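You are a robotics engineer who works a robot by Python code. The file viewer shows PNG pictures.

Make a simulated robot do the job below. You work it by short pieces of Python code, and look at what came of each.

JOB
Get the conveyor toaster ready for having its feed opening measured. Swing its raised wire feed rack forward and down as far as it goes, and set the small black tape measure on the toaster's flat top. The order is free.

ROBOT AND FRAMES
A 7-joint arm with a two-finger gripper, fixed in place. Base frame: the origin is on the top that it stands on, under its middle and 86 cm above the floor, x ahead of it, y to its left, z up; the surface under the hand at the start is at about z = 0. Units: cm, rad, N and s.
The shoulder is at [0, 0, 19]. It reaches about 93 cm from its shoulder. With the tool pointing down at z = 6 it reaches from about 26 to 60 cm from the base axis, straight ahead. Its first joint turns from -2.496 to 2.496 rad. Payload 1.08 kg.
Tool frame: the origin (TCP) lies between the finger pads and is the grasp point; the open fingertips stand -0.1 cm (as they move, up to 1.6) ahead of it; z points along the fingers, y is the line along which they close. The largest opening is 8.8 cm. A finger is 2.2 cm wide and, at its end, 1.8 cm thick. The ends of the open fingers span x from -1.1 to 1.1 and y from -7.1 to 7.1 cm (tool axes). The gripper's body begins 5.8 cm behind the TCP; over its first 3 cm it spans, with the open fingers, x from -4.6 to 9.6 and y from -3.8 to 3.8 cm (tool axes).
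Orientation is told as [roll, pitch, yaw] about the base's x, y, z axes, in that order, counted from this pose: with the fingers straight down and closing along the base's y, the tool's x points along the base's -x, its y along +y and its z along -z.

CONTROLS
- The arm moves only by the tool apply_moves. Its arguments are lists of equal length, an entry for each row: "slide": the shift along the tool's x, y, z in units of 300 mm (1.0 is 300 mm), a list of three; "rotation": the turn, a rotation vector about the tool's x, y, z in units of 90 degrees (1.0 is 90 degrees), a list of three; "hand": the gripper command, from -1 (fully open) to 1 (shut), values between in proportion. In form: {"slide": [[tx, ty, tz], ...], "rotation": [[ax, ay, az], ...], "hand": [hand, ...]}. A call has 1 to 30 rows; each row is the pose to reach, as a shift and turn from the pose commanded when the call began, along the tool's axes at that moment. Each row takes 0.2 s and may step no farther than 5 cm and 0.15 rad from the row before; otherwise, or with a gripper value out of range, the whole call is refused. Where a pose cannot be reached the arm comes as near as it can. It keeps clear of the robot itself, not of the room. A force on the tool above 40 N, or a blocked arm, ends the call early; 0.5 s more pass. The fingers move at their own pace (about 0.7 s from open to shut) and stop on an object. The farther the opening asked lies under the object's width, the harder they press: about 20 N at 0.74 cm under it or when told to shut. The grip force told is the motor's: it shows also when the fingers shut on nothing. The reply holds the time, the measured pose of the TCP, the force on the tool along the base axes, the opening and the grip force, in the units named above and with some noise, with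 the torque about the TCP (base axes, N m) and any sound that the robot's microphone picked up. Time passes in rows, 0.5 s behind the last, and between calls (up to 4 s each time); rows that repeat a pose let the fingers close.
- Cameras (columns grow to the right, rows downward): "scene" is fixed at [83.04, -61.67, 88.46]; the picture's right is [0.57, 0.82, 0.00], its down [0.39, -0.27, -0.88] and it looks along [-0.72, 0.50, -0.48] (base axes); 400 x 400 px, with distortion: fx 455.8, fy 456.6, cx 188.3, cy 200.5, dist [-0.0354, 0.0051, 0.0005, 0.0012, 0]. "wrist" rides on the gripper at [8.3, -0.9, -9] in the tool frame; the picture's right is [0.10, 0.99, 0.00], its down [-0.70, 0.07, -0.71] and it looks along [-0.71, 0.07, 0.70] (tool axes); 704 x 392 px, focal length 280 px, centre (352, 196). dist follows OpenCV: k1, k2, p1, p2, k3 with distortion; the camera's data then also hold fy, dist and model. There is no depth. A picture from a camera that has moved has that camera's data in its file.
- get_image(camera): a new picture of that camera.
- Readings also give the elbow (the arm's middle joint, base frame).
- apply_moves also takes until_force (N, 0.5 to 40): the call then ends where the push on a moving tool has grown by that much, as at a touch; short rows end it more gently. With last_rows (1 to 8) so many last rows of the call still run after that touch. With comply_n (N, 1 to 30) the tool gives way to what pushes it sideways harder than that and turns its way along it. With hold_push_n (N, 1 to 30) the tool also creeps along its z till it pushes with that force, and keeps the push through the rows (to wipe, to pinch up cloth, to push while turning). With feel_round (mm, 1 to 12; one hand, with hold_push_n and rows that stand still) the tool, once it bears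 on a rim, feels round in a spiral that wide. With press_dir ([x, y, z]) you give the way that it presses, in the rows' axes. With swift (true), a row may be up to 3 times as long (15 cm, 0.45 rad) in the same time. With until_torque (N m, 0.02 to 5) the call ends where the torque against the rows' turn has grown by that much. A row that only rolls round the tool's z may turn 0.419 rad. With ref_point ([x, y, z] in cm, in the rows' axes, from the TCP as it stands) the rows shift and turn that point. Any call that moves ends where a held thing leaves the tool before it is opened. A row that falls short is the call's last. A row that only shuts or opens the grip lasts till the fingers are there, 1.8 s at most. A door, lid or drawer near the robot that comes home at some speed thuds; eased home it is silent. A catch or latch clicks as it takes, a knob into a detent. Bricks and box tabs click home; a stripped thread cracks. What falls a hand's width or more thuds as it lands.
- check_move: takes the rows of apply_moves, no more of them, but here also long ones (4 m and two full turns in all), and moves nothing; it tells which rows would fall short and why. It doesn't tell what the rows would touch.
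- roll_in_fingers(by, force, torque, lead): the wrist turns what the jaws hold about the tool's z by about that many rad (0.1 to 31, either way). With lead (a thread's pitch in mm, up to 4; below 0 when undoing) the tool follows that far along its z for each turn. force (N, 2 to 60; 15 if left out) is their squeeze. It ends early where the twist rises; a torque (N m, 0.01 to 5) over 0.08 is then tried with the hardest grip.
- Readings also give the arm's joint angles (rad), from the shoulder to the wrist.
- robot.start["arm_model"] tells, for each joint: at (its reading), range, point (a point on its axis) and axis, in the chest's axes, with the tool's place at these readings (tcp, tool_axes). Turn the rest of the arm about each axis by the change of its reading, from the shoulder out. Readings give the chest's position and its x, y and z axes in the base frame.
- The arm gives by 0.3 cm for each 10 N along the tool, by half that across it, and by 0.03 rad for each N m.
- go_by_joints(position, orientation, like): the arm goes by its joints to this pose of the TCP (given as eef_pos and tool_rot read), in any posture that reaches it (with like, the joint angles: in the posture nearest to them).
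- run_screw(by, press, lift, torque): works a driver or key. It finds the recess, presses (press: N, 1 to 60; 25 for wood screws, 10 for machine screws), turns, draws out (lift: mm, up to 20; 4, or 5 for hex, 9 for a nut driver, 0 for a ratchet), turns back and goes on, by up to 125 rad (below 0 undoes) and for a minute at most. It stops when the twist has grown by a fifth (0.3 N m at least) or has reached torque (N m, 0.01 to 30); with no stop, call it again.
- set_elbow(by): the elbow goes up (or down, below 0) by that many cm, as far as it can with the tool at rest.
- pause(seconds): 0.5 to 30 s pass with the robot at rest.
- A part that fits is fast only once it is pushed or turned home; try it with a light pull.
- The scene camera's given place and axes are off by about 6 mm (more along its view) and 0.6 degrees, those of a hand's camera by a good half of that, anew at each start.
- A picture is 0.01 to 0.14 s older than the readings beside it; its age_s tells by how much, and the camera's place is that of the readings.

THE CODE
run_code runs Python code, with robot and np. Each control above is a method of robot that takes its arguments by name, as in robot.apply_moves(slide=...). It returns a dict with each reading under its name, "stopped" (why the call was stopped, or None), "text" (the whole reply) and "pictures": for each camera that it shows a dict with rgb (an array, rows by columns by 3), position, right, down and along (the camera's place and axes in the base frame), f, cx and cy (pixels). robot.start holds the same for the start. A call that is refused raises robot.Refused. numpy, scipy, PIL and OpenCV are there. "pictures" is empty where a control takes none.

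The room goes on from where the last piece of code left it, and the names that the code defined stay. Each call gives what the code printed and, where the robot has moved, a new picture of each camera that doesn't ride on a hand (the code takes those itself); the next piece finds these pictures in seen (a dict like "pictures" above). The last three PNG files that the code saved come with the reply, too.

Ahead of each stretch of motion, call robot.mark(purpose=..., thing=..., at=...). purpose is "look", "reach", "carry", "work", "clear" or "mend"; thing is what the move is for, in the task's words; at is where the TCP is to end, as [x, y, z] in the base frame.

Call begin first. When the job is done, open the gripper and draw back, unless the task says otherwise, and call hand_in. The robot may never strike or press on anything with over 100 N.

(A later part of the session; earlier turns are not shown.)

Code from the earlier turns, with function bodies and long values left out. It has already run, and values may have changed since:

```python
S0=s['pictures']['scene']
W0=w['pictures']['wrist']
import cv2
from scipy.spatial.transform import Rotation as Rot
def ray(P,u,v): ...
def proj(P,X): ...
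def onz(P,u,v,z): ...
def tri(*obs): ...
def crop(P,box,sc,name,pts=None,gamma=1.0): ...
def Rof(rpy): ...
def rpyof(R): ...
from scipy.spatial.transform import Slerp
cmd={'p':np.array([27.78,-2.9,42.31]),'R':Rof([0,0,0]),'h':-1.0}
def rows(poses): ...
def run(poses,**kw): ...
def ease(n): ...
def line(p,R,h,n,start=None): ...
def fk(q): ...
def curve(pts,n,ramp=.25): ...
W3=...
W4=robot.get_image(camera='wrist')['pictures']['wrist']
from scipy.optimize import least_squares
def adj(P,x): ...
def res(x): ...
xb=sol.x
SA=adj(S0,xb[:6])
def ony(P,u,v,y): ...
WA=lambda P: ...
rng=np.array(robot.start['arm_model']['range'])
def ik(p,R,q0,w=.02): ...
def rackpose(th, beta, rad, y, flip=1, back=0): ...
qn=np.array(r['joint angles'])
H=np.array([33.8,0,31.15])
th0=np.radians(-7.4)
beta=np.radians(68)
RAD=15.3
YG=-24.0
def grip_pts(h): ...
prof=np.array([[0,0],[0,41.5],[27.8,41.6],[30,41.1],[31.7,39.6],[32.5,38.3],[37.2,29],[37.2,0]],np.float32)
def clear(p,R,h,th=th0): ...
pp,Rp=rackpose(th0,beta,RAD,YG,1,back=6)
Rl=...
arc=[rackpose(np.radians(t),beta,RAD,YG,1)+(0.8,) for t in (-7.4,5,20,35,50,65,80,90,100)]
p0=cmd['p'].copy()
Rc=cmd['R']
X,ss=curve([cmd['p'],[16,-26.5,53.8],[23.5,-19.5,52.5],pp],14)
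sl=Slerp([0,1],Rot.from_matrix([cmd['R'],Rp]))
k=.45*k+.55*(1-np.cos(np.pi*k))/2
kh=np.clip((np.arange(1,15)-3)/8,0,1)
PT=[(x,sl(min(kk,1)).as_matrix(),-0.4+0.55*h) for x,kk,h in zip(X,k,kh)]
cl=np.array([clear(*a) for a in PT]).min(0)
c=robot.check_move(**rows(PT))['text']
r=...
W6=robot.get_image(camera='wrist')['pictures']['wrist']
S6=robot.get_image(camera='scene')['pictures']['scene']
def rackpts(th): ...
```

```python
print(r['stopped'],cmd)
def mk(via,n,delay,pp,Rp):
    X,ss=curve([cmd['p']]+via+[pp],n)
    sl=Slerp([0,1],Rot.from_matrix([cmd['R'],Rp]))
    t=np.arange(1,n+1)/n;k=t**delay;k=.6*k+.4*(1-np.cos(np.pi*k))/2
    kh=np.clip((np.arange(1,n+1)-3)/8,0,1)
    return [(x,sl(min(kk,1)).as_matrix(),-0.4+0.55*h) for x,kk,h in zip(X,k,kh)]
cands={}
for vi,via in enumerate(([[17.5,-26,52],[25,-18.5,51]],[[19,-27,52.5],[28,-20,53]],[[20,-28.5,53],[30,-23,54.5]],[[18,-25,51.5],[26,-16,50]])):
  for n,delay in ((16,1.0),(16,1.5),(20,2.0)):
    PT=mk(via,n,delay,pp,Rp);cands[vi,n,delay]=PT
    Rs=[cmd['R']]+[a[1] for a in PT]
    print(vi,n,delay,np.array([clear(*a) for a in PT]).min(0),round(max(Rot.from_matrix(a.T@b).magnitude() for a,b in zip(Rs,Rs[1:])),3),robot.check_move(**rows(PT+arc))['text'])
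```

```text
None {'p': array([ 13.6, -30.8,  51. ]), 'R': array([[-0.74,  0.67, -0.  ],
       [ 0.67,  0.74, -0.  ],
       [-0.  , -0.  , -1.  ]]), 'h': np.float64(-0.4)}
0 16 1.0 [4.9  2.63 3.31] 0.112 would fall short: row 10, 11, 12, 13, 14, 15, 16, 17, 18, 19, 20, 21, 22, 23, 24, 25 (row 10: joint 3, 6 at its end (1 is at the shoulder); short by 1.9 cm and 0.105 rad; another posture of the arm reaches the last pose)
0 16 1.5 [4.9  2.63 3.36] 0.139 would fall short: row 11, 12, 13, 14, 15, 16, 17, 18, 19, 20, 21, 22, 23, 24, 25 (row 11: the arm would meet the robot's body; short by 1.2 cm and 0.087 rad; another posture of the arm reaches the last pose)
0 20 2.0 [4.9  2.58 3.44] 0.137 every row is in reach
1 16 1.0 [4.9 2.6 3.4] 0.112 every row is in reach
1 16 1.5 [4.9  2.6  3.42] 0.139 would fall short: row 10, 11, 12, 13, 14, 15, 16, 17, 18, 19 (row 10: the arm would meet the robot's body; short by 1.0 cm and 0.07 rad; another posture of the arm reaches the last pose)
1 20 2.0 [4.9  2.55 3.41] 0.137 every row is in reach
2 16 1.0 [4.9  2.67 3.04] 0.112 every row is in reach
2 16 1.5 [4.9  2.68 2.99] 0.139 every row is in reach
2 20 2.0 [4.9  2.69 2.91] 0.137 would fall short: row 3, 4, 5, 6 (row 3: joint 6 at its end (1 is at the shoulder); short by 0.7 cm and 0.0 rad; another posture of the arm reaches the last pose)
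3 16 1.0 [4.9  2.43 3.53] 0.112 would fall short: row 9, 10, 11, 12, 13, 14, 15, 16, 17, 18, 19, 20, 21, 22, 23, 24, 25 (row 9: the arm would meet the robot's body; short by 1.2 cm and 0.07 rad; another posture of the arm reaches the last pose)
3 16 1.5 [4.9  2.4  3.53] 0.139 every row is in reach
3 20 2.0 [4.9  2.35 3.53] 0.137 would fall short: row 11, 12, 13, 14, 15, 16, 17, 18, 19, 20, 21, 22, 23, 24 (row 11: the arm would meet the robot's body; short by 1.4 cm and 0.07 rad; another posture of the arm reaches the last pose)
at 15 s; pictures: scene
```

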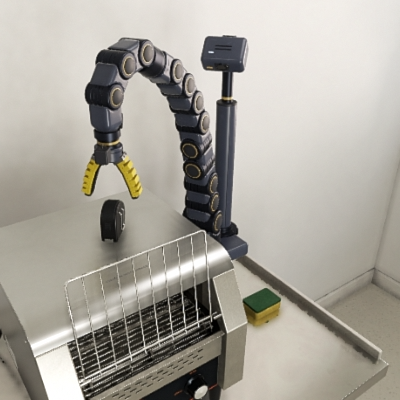

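```python
qn=np.array(r['joint angles'])
for q0 in ([0.0,0,0,.5,-1.2,.45,1.9],[0.25,0,-.25,.5,-.8,.35,1.8]):
    qe,e=ik(pp,Rp,np.array(q0));print(qe,e)
    for s in np.linspace(0,1,13):
        p,R,_=fk(qn+(qe-qn)*s);print('  ',p,clear(p,R,-0.4))
```

```text
[-0.12  0.01 -0.05  0.48 -1.1   0.49  2.05] 7.541012486935972e-06
   [ 13.54 -30.77  50.45] [ 8.12  2.46 13.37]
   [ 14.73 -29.99  49.22] [ 6.34  1.02 11.83]
   [ 15.81 -29.23  48.21] [ 4.76 -0.02 10.1 ]
   [ 16.84 -28.52  47.43] [ 3.44 -0.47  8.58]
   [ 17.88 -27.85  46.9 ] [ 2.34 -0.17  7.31]
   [ 19.01 -27.22  46.59] [1.62 0.63 6.19]
   [ 20.28 -26.57  46.51] [1.32 1.64 5.2 ]
   [ 21.73 -25.84  46.61] [1.44 3.03 4.18]
   [ 23.38 -24.97  46.88] [2.01 4.68 2.67]
   [ 25.24 -23.87  47.25] [3.31 6.56 0.97]
   [ 27.26 -22.46  47.69] [4.73 8.66 0.74]
   [ 29.39 -20.66  48.15] [ 5.27 11.02  1.46]
   [ 31.54 -18.44  48.55] [ 4.92 13.67  4.85]
[ 0.09  0.01 -0.27  0.47 -0.69  0.4   1.86] 9.290486693968617e-06
   [ 13.54 -30.77  50.45] [ 8.12  2.46 13.37]
   [ 15.51 -30.1   49.47] [ 6.56  1.01 11.1 ]
   [ 17.29 -29.36  48.64] [5.15 0.31 9.15]
   [ 18.94 -28.58  47.97] [3.91 0.55 7.19]
   [ 20.48 -27.77  47.48] [2.94 1.03 5.61]
   [ 21.95 -26.92  47.17] [2.29 2.19 4.3 ]
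   [ 23.39 -26.02  47.03] [2.02 3.66 2.82]
   [ 24.8  -25.05  47.05] [2.45 5.21 1.44]
   [ 26.21 -23.98  47.2 ] [3.27 6.85 0.05]
   [ 27.61 -22.8   47.45] [4.3  8.53 0.67]
   [ 28.98 -21.48  47.79] [ 5.29 10.23  0.83]
   [ 30.3  -20.03  48.16] [ 5.24 11.94  2.67]
   [ 31.54 -18.44  48.55] [ 4.92 13.67  4.85]
at 15 s; pictures: none, as the robot has not moved
```

```python
rs=np.random.RandomState(0)
opts=[([[20,-28.5,53],[30,-23,54.5]],16,1.0),([[20,-28.5,53],[30,-23,54.5]],16,1.3),([[21,-29,53.5],[31,-24,55]],17,1.0),([[21,-28,53.5],[31.5,-21.5,54]],17,1.2),([[19,-27,52.5],[28,-20,53]],16,1.0)]
for via,n,d in opts:
    PT=mk(via,n,d,pp,Rp);t=robot.check_move(**rows(PT+arc))['text']
    ok=0
    for i in range(6):
        v=(np.array(via)+rs.randn(2,3)*.3).tolist()
        ok+='every row' in robot.check_move(**rows(mk(v,n,d,pp,Rp)+arc))['text']
    print(via,n,d,np.array([clear(*a) for a in PT]).min(0),t[:60],ok)
```

```text
[[20, -28.5, 53], [30, -23, 54.5]] 16 1.0 [4.9  2.67 3.04] every row is in reach 6
[[20, -28.5, 53], [30, -23, 54.5]] 16 1.3 [4.9  2.68 3.05] every row is in reach 6
[[21, -29, 53.5], [31, -24, 55]] 17 1.0 [4.9  2.76 2.59] every row is in reach 6
[[21, -28, 53.5], [31.5, -21.5, 54]] 17 1.2 [4.9  2.75 3.03] every row is in reach 6
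[[19, -27, 52.5], [28, -20, 53]] 16 1.0 [4.9 2.6 3.4] every row is in reach 0
at 15 s; pictures: scene
```

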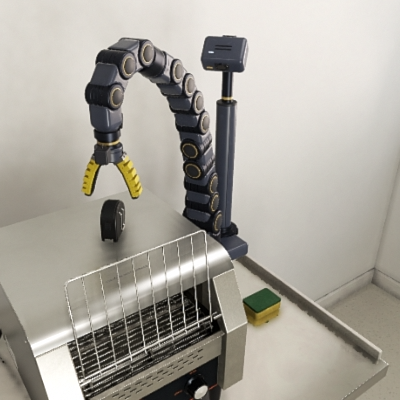

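```python
PT=mk([[20,-28.5,53],[30,-23,54.5]],16,1.3,pp,Rp)
robot.mark(purpose='reach',thing='wire feed rack',at=[31.8,-24,46.3])
r=run(PT);print(cmd['p'],rpyof(Rp))
W6=robot.get_image(camera='wrist')['pictures']['wrist'];S6=robot.get_image(camera='scene')['pictures']['scene']
crop(W6,(0,0,704,392),2,'a.png',pts=rackpts(th0))
crop(S6,(0,0,400,400),3,'b.png')
```

```text
t: 20.2
eef_pos: [31.45, -18.53, 48.0]
tool_rot: [0.342, -1.163, -1.884]
ft_force: [1.2, 0.4, 0.4]
moment: [0.01, 0.02, 0.0]
width: 3.95
grip_force: 3.9
joint angles: [0.159, 0.0, -0.356, 0.464, -0.513, 0.372, 1.778]
elbow: [14.41, 9.88, 61.02]
joints allow a turn about the tool's z of: [0.349, -5.061]
chest position: [-0.02, 0.08, 27.55]
chest axes: [[1.0, 0.0, 0.0], [0.0, 1.0, 0.0], [0.0, 0.0, 1.0]]
[ 31.54 -18.44  48.55] [ 0.33 -1.17 -1.88]
at 20 s; pictures: scene, a.png, b.png
```

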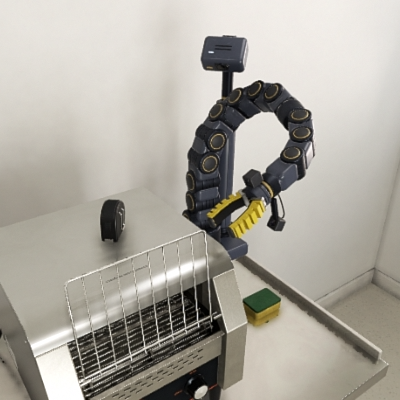

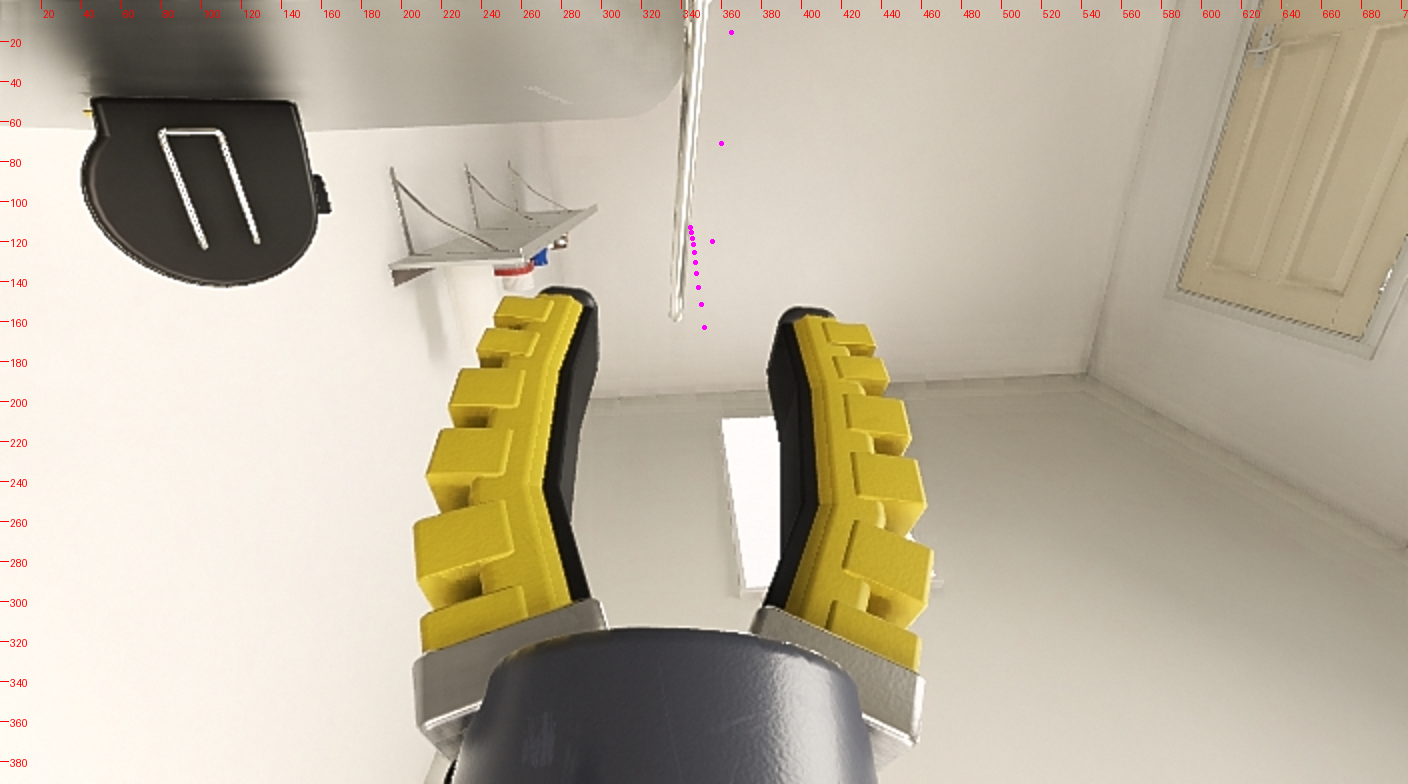

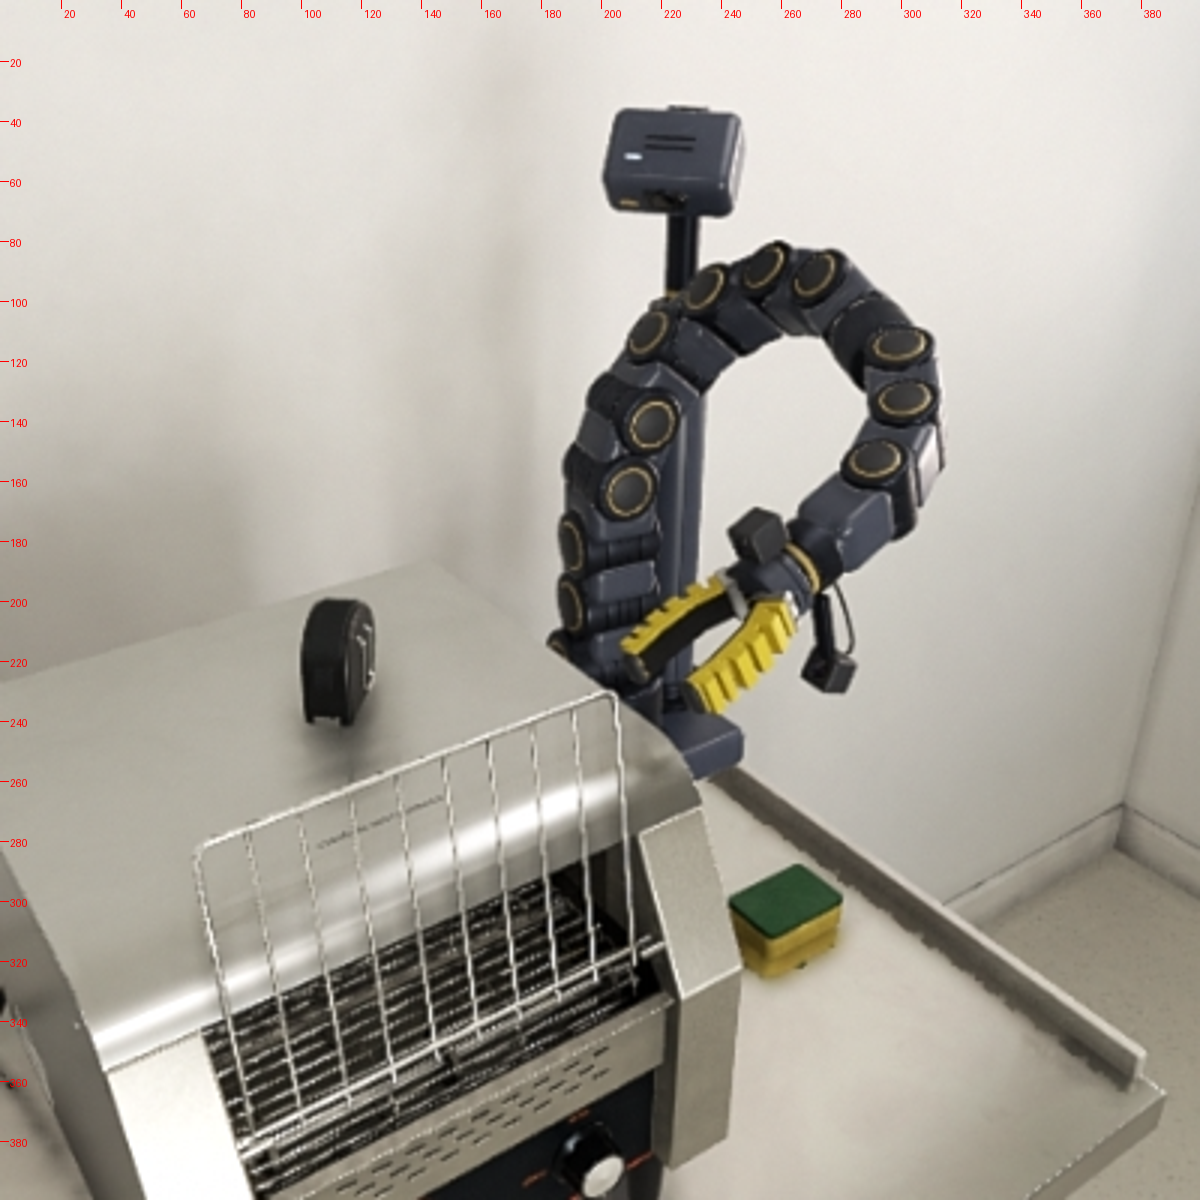

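```python
cmd['p']=np.array(r['eef_pos'])+[0,0,.05];cmd['R']=Rof(r['tool_rot'])
for P in (W6,WA(W6)):
    a=ony(P,348,5,-23.02);b=ony(P,337.5,150,-23.02);print(a,b,np.degrees(np.arctan2(b[0]-a[0],b[2]-a[2])), ony(P,337,160,-23.5))
    print('tool plane',proj(P,[cmd['p']+cmd['R']@np.array(v) for v in ([1.1,0,1.4],[1.1,0,-3],[1.1,0,-5.5])]).tolist())
crop(W6,(240,0,460,320),4,'a.png',pts=[cmd['p']+cmd['R']@np.array([1.1,y,z]) for z in (1.4,0,-3,-5.5) for y in (-1.97,0,1.97)])
```

```text
[ 31.7  -23.02  40.54] [ 30.78 -23.02  47.57] -7.4601301126456026 [ 30.7 -23.5  48.3]
tool plane [[355.1771025534727, 145.3039886611923], [356.02710675609734, 221.80827088776508], [356.8187460530676, 293.0594435408541]]
[ 31.82 -23.02  40.55] [ 30.92 -23.02  47.49] -7.400585933131903 [ 30.84 -23.5   48.22]
tool plane [[351.9514837309273, 147.7412529685991], [351.21306306596966, 226.78433973573888], [350.5220233759132, 300.75560404727753]]
at 20 s; pictures: a.png
```

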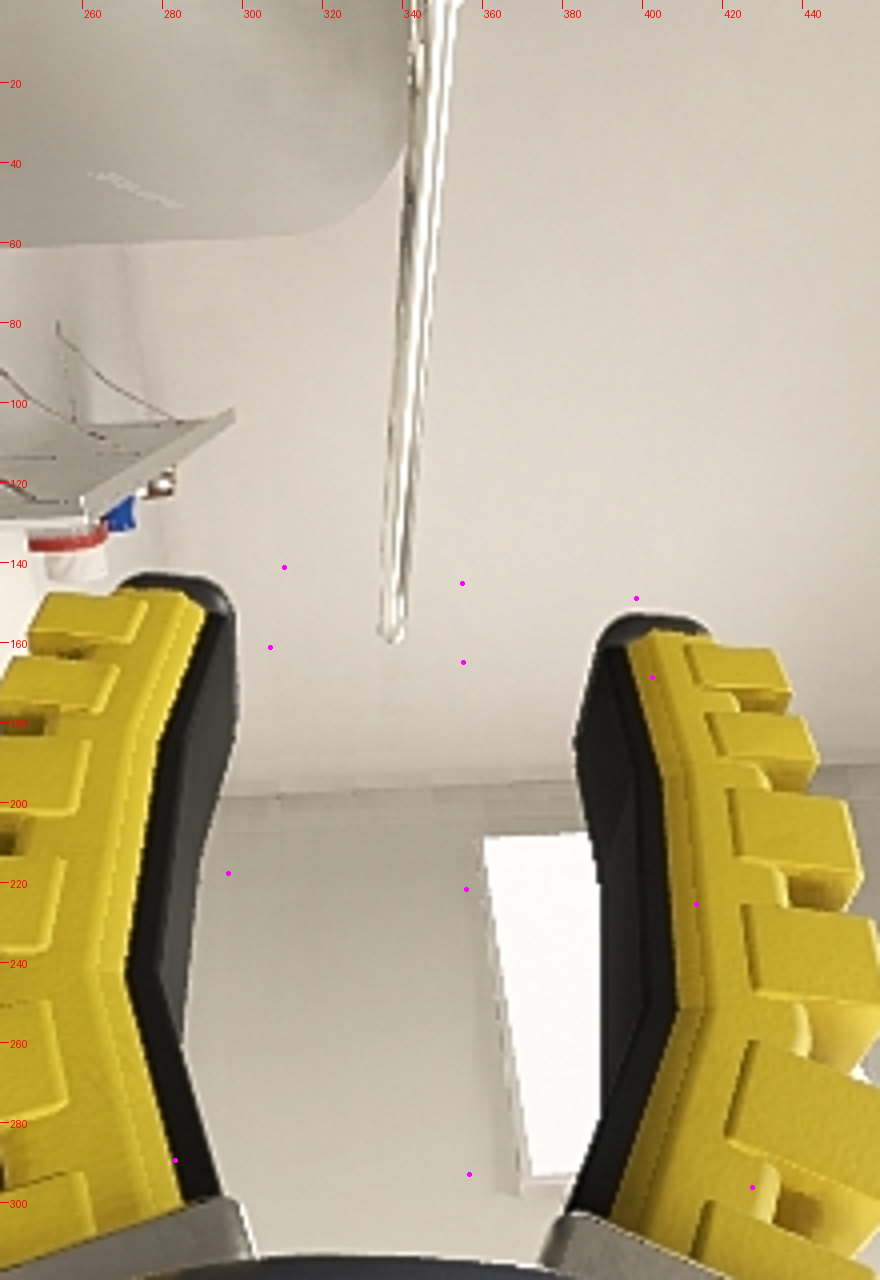

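```python
H=np.array([33.45,0,31.05]);YG=-23.8
pg,Rk=rackpose(th0,beta,RAD,YG,1)
P=line(pg,Rk,0.45,5)+[(pg,Rk,0.84)]
arc=[rackpose(np.radians(t),beta,RAD,YG,1)+(0.84,) for t in np.arange(-2,101,6)]
c=robot.check_move(**rows(P+arc))['text'];print(c,pg)
if 'every row' in c:
    r=run(P)
W7=robot.get_image(camera='wrist')['pictures']['wrist'];S7=robot.get_image(camera='scene')['pictures']['scene']
crop(W7,(220,0,480,320),4,'a.png')
crop(S7,(140,160,300,340),6,'b.png')
```

```text
every row is in reach [ 31.48 -23.8   46.22]
t: 22.1
eef_pos: [31.4, -23.79, 46.24]
tool_rot: [0.32, -1.165, -1.867]
ft_force: [-0.7, -0.2, 0.4]
moment: [0.03, 0.03, 0.0]
width: 0.92
grip_force: 3.8
joint angles: [0.309, 0.01, -0.361, 0.482, -0.548, 0.305, 1.789]
elbow: [16.28, 7.11, 60.0]
joints allow a turn about the tool's z of: [1.571, -5.061]
chest position: [-0.02, 0.08, 27.55]
chest axes: [[1.0, 0.0, 0.0], [0.0, 1.0, 0.0], [0.0, 0.0, 1.0]]
at 22 s; pictures: scene, a.png, b.png
```

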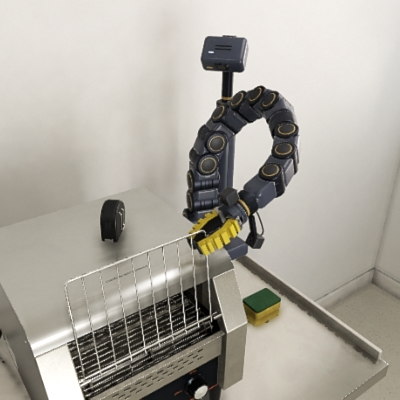

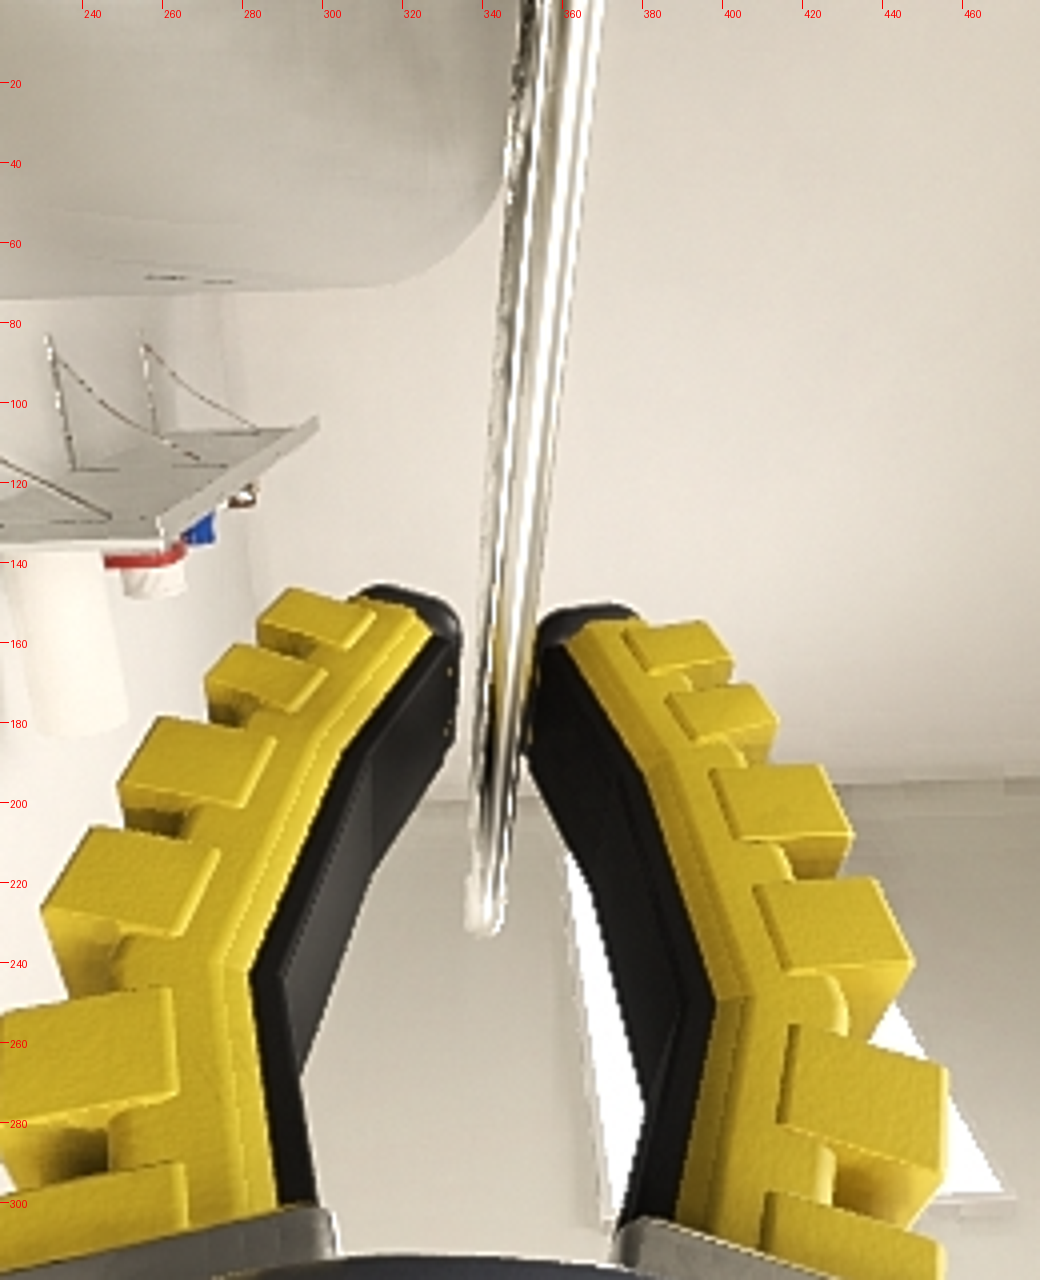

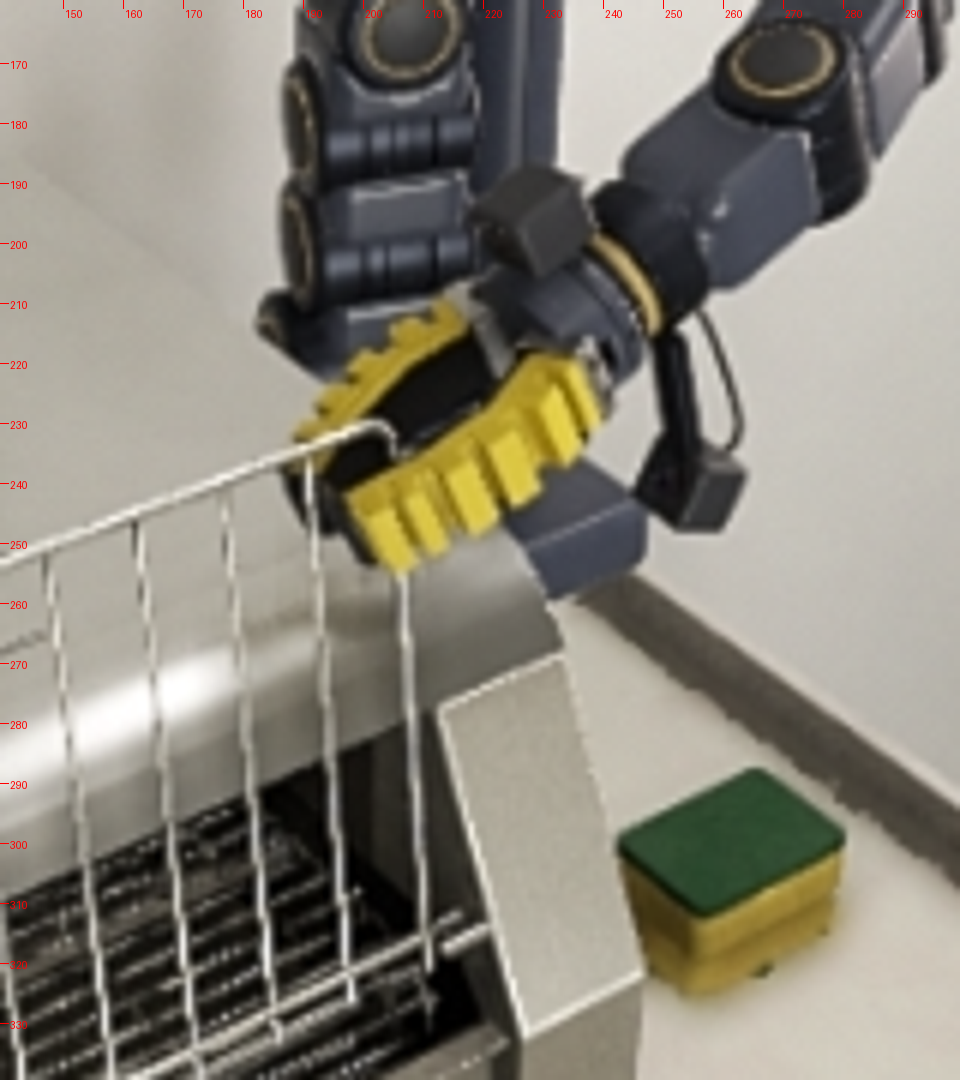

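```python
arc=[rackpose(np.radians(t),beta,RAD,YG,1)+(0.95,) for t in np.linspace(-7.4,100,31)[1:]]
c=robot.check_move(**rows(arc))['text'];print(c)
if 'every row' in c:
    robot.mark(purpose='work',thing='wire feed rack',at=rackpose(np.radians(72),beta,RAD,YG,1)[0].round(1).tolist())
    r=run(arc,until_force=5)
d=np.array(r['eef_pos'])-H;th=np.arctan2(d[0],d[2]);print('angle',np.degrees(th),np.hypot(d[0],d[2]))
W8=robot.get_image(camera='wrist')['pictures']['wrist'];S8=robot.get_image(camera='scene')['pictures']['scene']
crop(W8,(0,0,704,392),2,'a.png')
crop(S8,(60,180,340,400),5,'b.png')
```

```text
every row is in reach
t: 24.4
eef_pos: [35.31, -23.6, 46.37]
tool_rot: [-0.292, -1.172, -1.304]
ft_force: [-0.2, 1.7, -0.1]
moment: [-0.01, 0.01, -0.01]
width: 0.01
grip_force: 15.5
joint angles: [0.337, 0.072, -0.316, 0.408, -0.623, 0.391, 1.59]
elbow: [20.39, 5.09, 59.75]
joints allow a turn about the tool's z of: [1.745, -4.712]
chest position: [-0.02, 0.08, 27.55]
chest axes: [[1.0, 0.0, 0.0], [0.0, 1.0, 0.0], [0.0, 0.0, 1.0]]
stopped in row 4: the held thing left the tool; the commanded pose is now the measured one
angle 6.922395886819489 15.432498177547274
at 24 s; pictures: scene, a.png, b.png
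```

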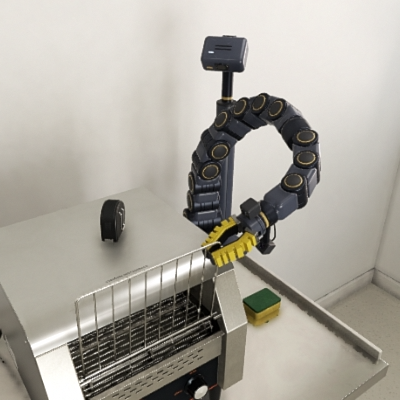

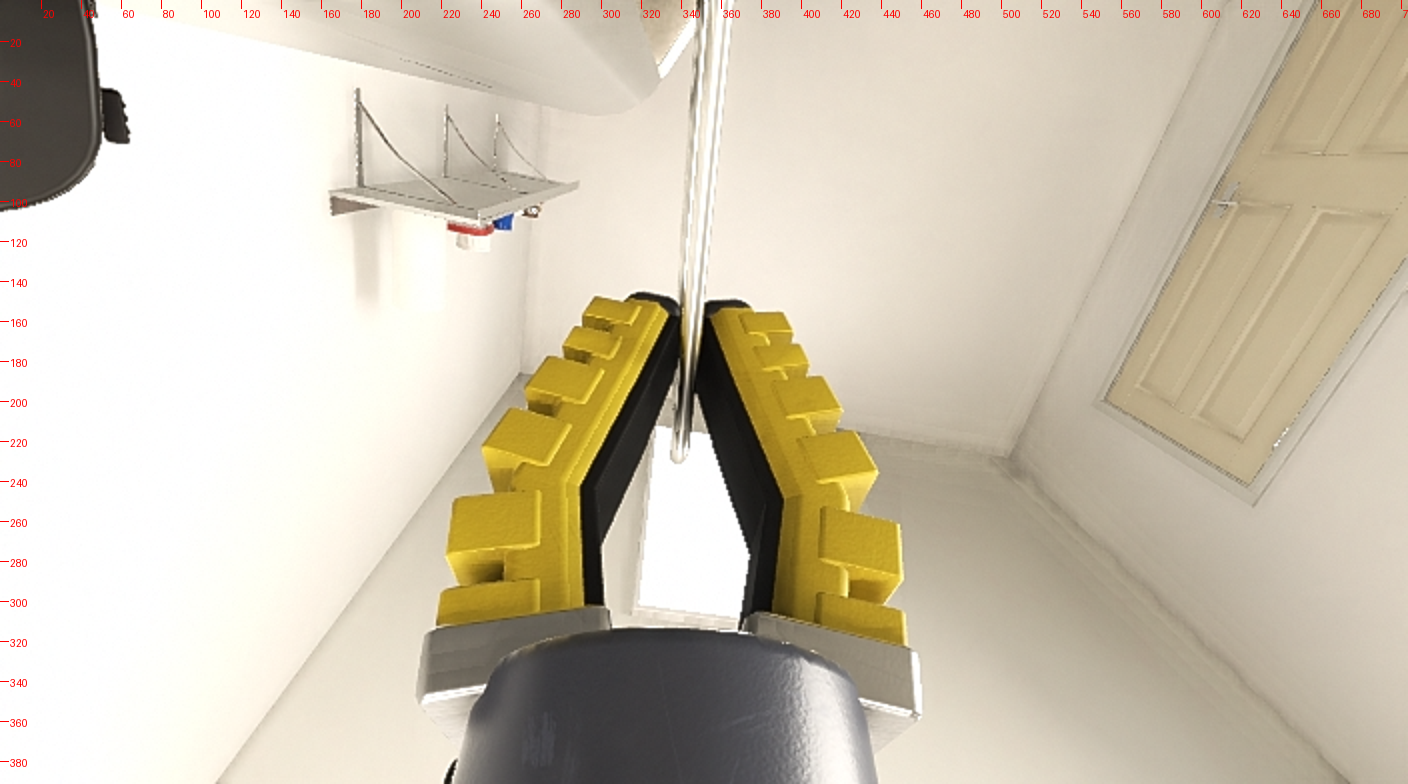

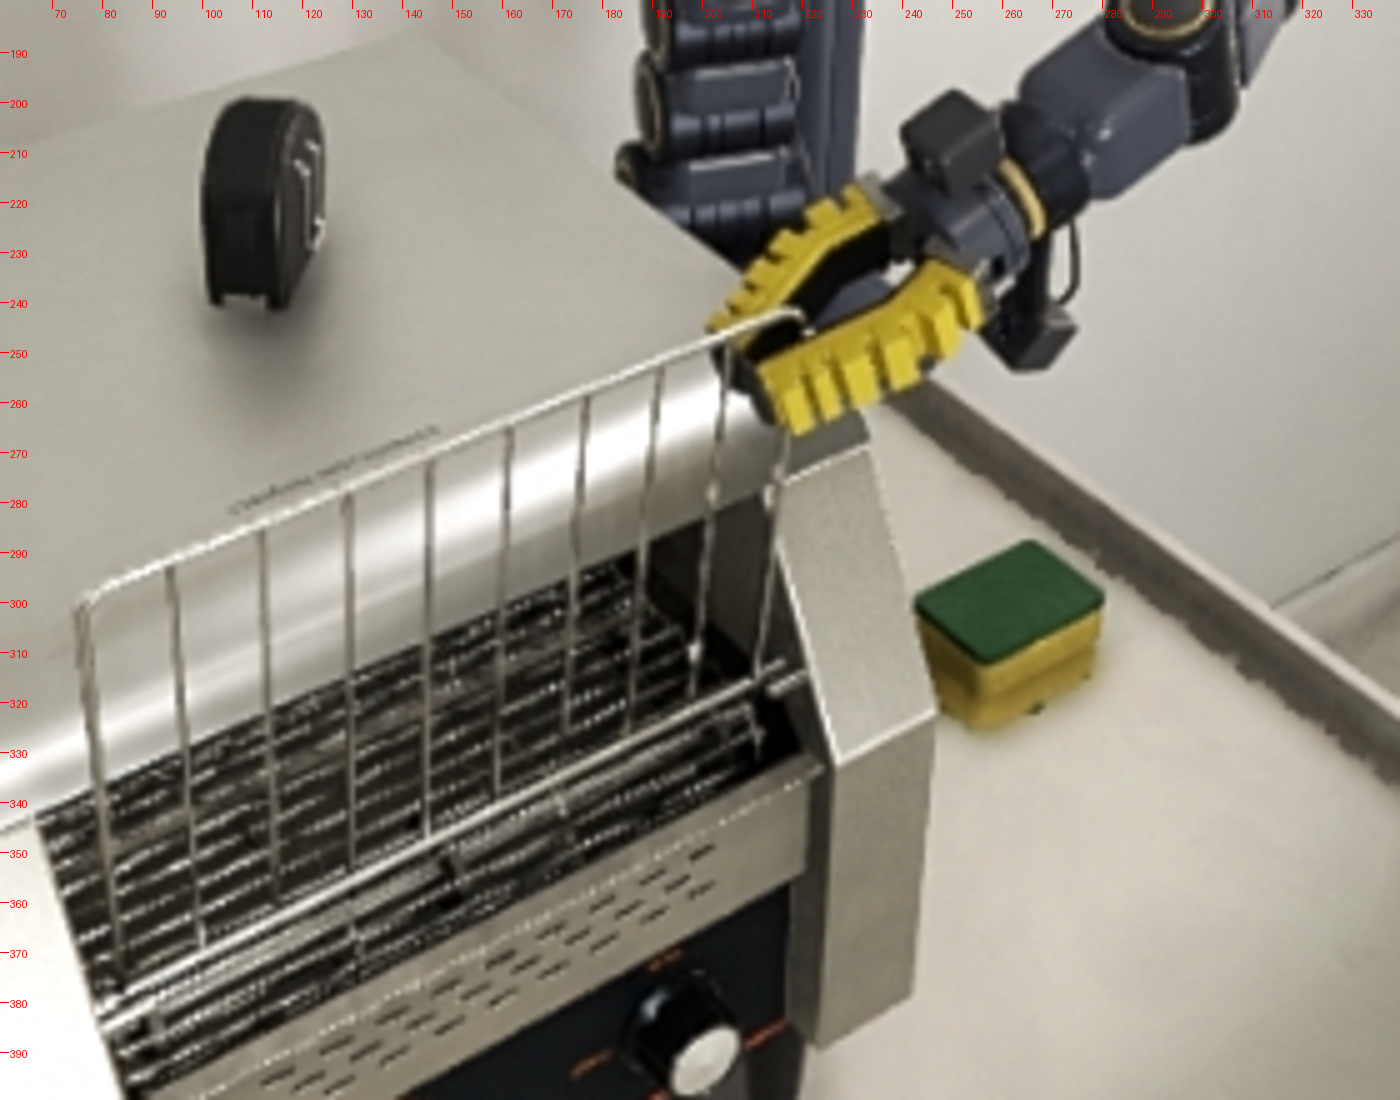

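```python
YG=-23.65
arc=[rackpose(np.radians(t),beta,15.35,YG,1)+(0.95,) for t in np.linspace(7,100,28)[1:]]
c=robot.check_move(**rows(arc))['text'];print(c)
if 'every row' in c:
    r=run(arc,until_force=5)
d=np.array(r['eef_pos'])-H;th=np.arctan2(d[0],d[2]);print('angle',np.degrees(th),np.hypot(d[0],d[2]))
W9=robot.get_image(camera='wrist')['pictures']['wrist'];S9=robot.get_image(camera='scene')['pictures']['scene']
crop(W9,(0,0,704,392),2,'a.png')
crop(S9,(60,180,340,400),5,'b.png')
```

```text
every row is in reach
t: 26.3
eef_pos: [37.6, -23.59, 45.87]
tool_rot: [-0.669, -1.094, -0.956]
ft_force: [0.6, 1.6, 2.3]
moment: [-0.09, -0.05, 0.02]
width: 0.01
grip_force: 16.1
joint angles: [0.346, 0.119, -0.295, 0.36, -0.674, 0.447, 1.433]
elbow: [23.47, 3.82, 59.02]
joints allow a turn about the tool's z of: [1.92, -4.538]
chest position: [-0.02, 0.08, 27.55]
chest axes: [[1.0, 0.0, 0.0], [0.0, 1.0, 0.0], [0.0, 0.0, 1.0]]
stopped in row 4: the force on the tool changed by as much as was asked; the commanded pose now lies on the row's line, as far along as the tool got
angle 15.643680464954969 15.390090967892291
at 26 s; pictures: scene, a.png, b.png
```

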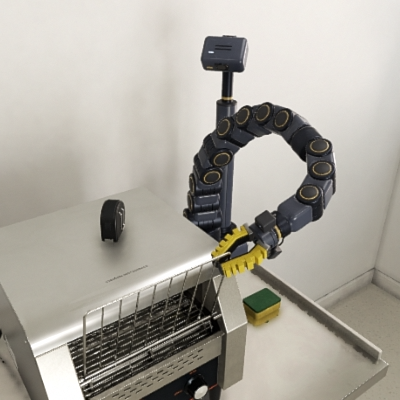

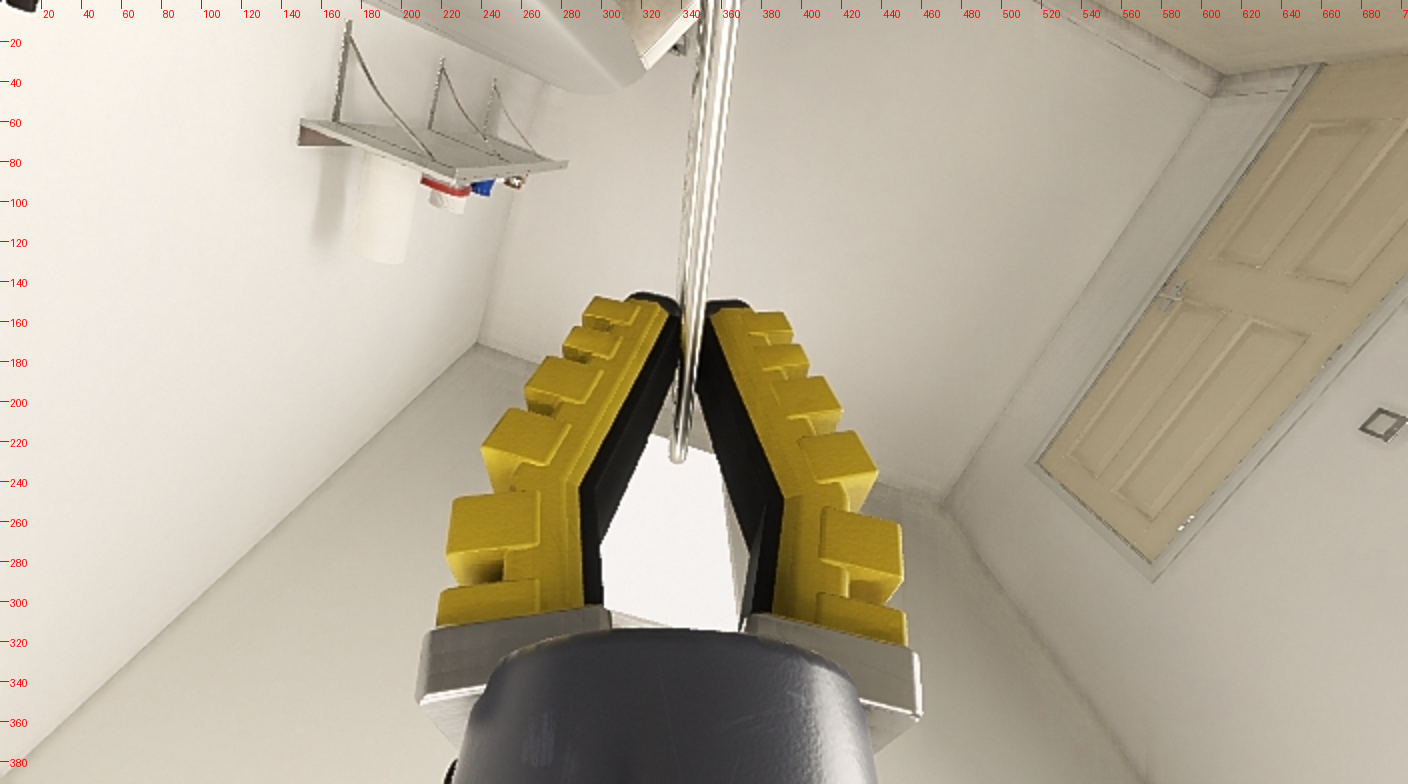

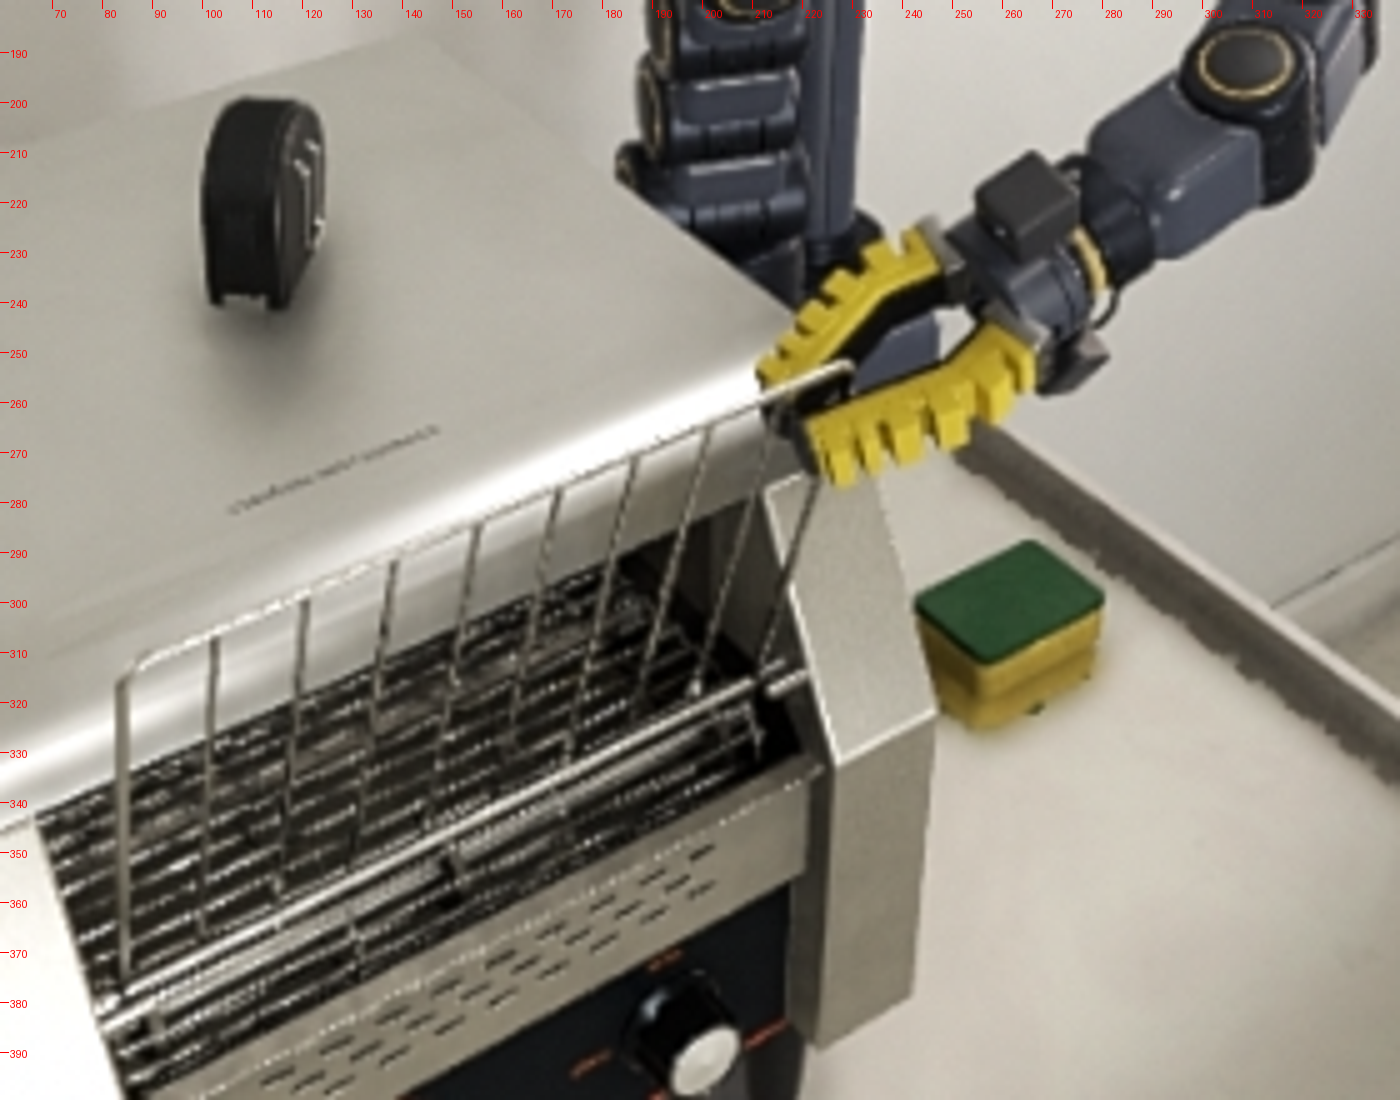

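```python
YG=-23.6
arc=[rackpose(np.radians(t),beta,15.42,YG,1)+(0.85,) for t in np.r_[16.8,np.linspace(19.5,100,25)]]
c=robot.check_move(**rows(arc))['text'];print(c)
if 'every row' in c:
    r=run(arc,until_force=5)
d=np.array(r['eef_pos'])-H;th=np.arctan2(d[0],d[2]);print('angle',np.degrees(th),np.hypot(d[0],d[2]))
F=np.array(r['ft_force']);print('radial',F@[np.sin(th),0,np.cos(th)],'tang',F@[np.cos(th),0,-np.sin(th)])
W10=robot.get_image(camera='wrist')['pictures']['wrist'];S10=robot.get_image(camera='scene')['pictures']['scene']
crop(W10,(0,0,704,392),2,'a.png')
crop(S10,(60,180,340,400),5,'b.png')
```

```text
every row is in reach
t: 30.8
eef_pos: [44.81, -23.66, 41.25]
tool_rot: [-1.264, -0.642, -0.486]
ft_force: [-2.2, 0.0, 1.0]
moment: [0.0, 0.0, -0.03]
width: 0.86
grip_force: 4.8
joint angles: [0.391, 0.284, -0.293, 0.206, -0.887, 0.604, 0.925]
elbow: [32.81, 0.81, 51.09]
joints allow a turn about the tool's z of: [2.269, -3.84]
chest position: [-0.02, 0.08, 27.55]
chest axes: [[1.0, 0.0, 0.0], [0.0, 1.0, 0.0], [0.0, 0.0, 1.0]]
heard: thud
stopped in row 12: the force on the tool changed by as much as was asked; the commanded pose now lies on the row's line, as far along as the tool got
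angle 48.07973483049865 15.267272185953848
radial -0.968869868817096 tang -2.213885990131006
at 31 s; pictures: scene, a.png, b.png
```

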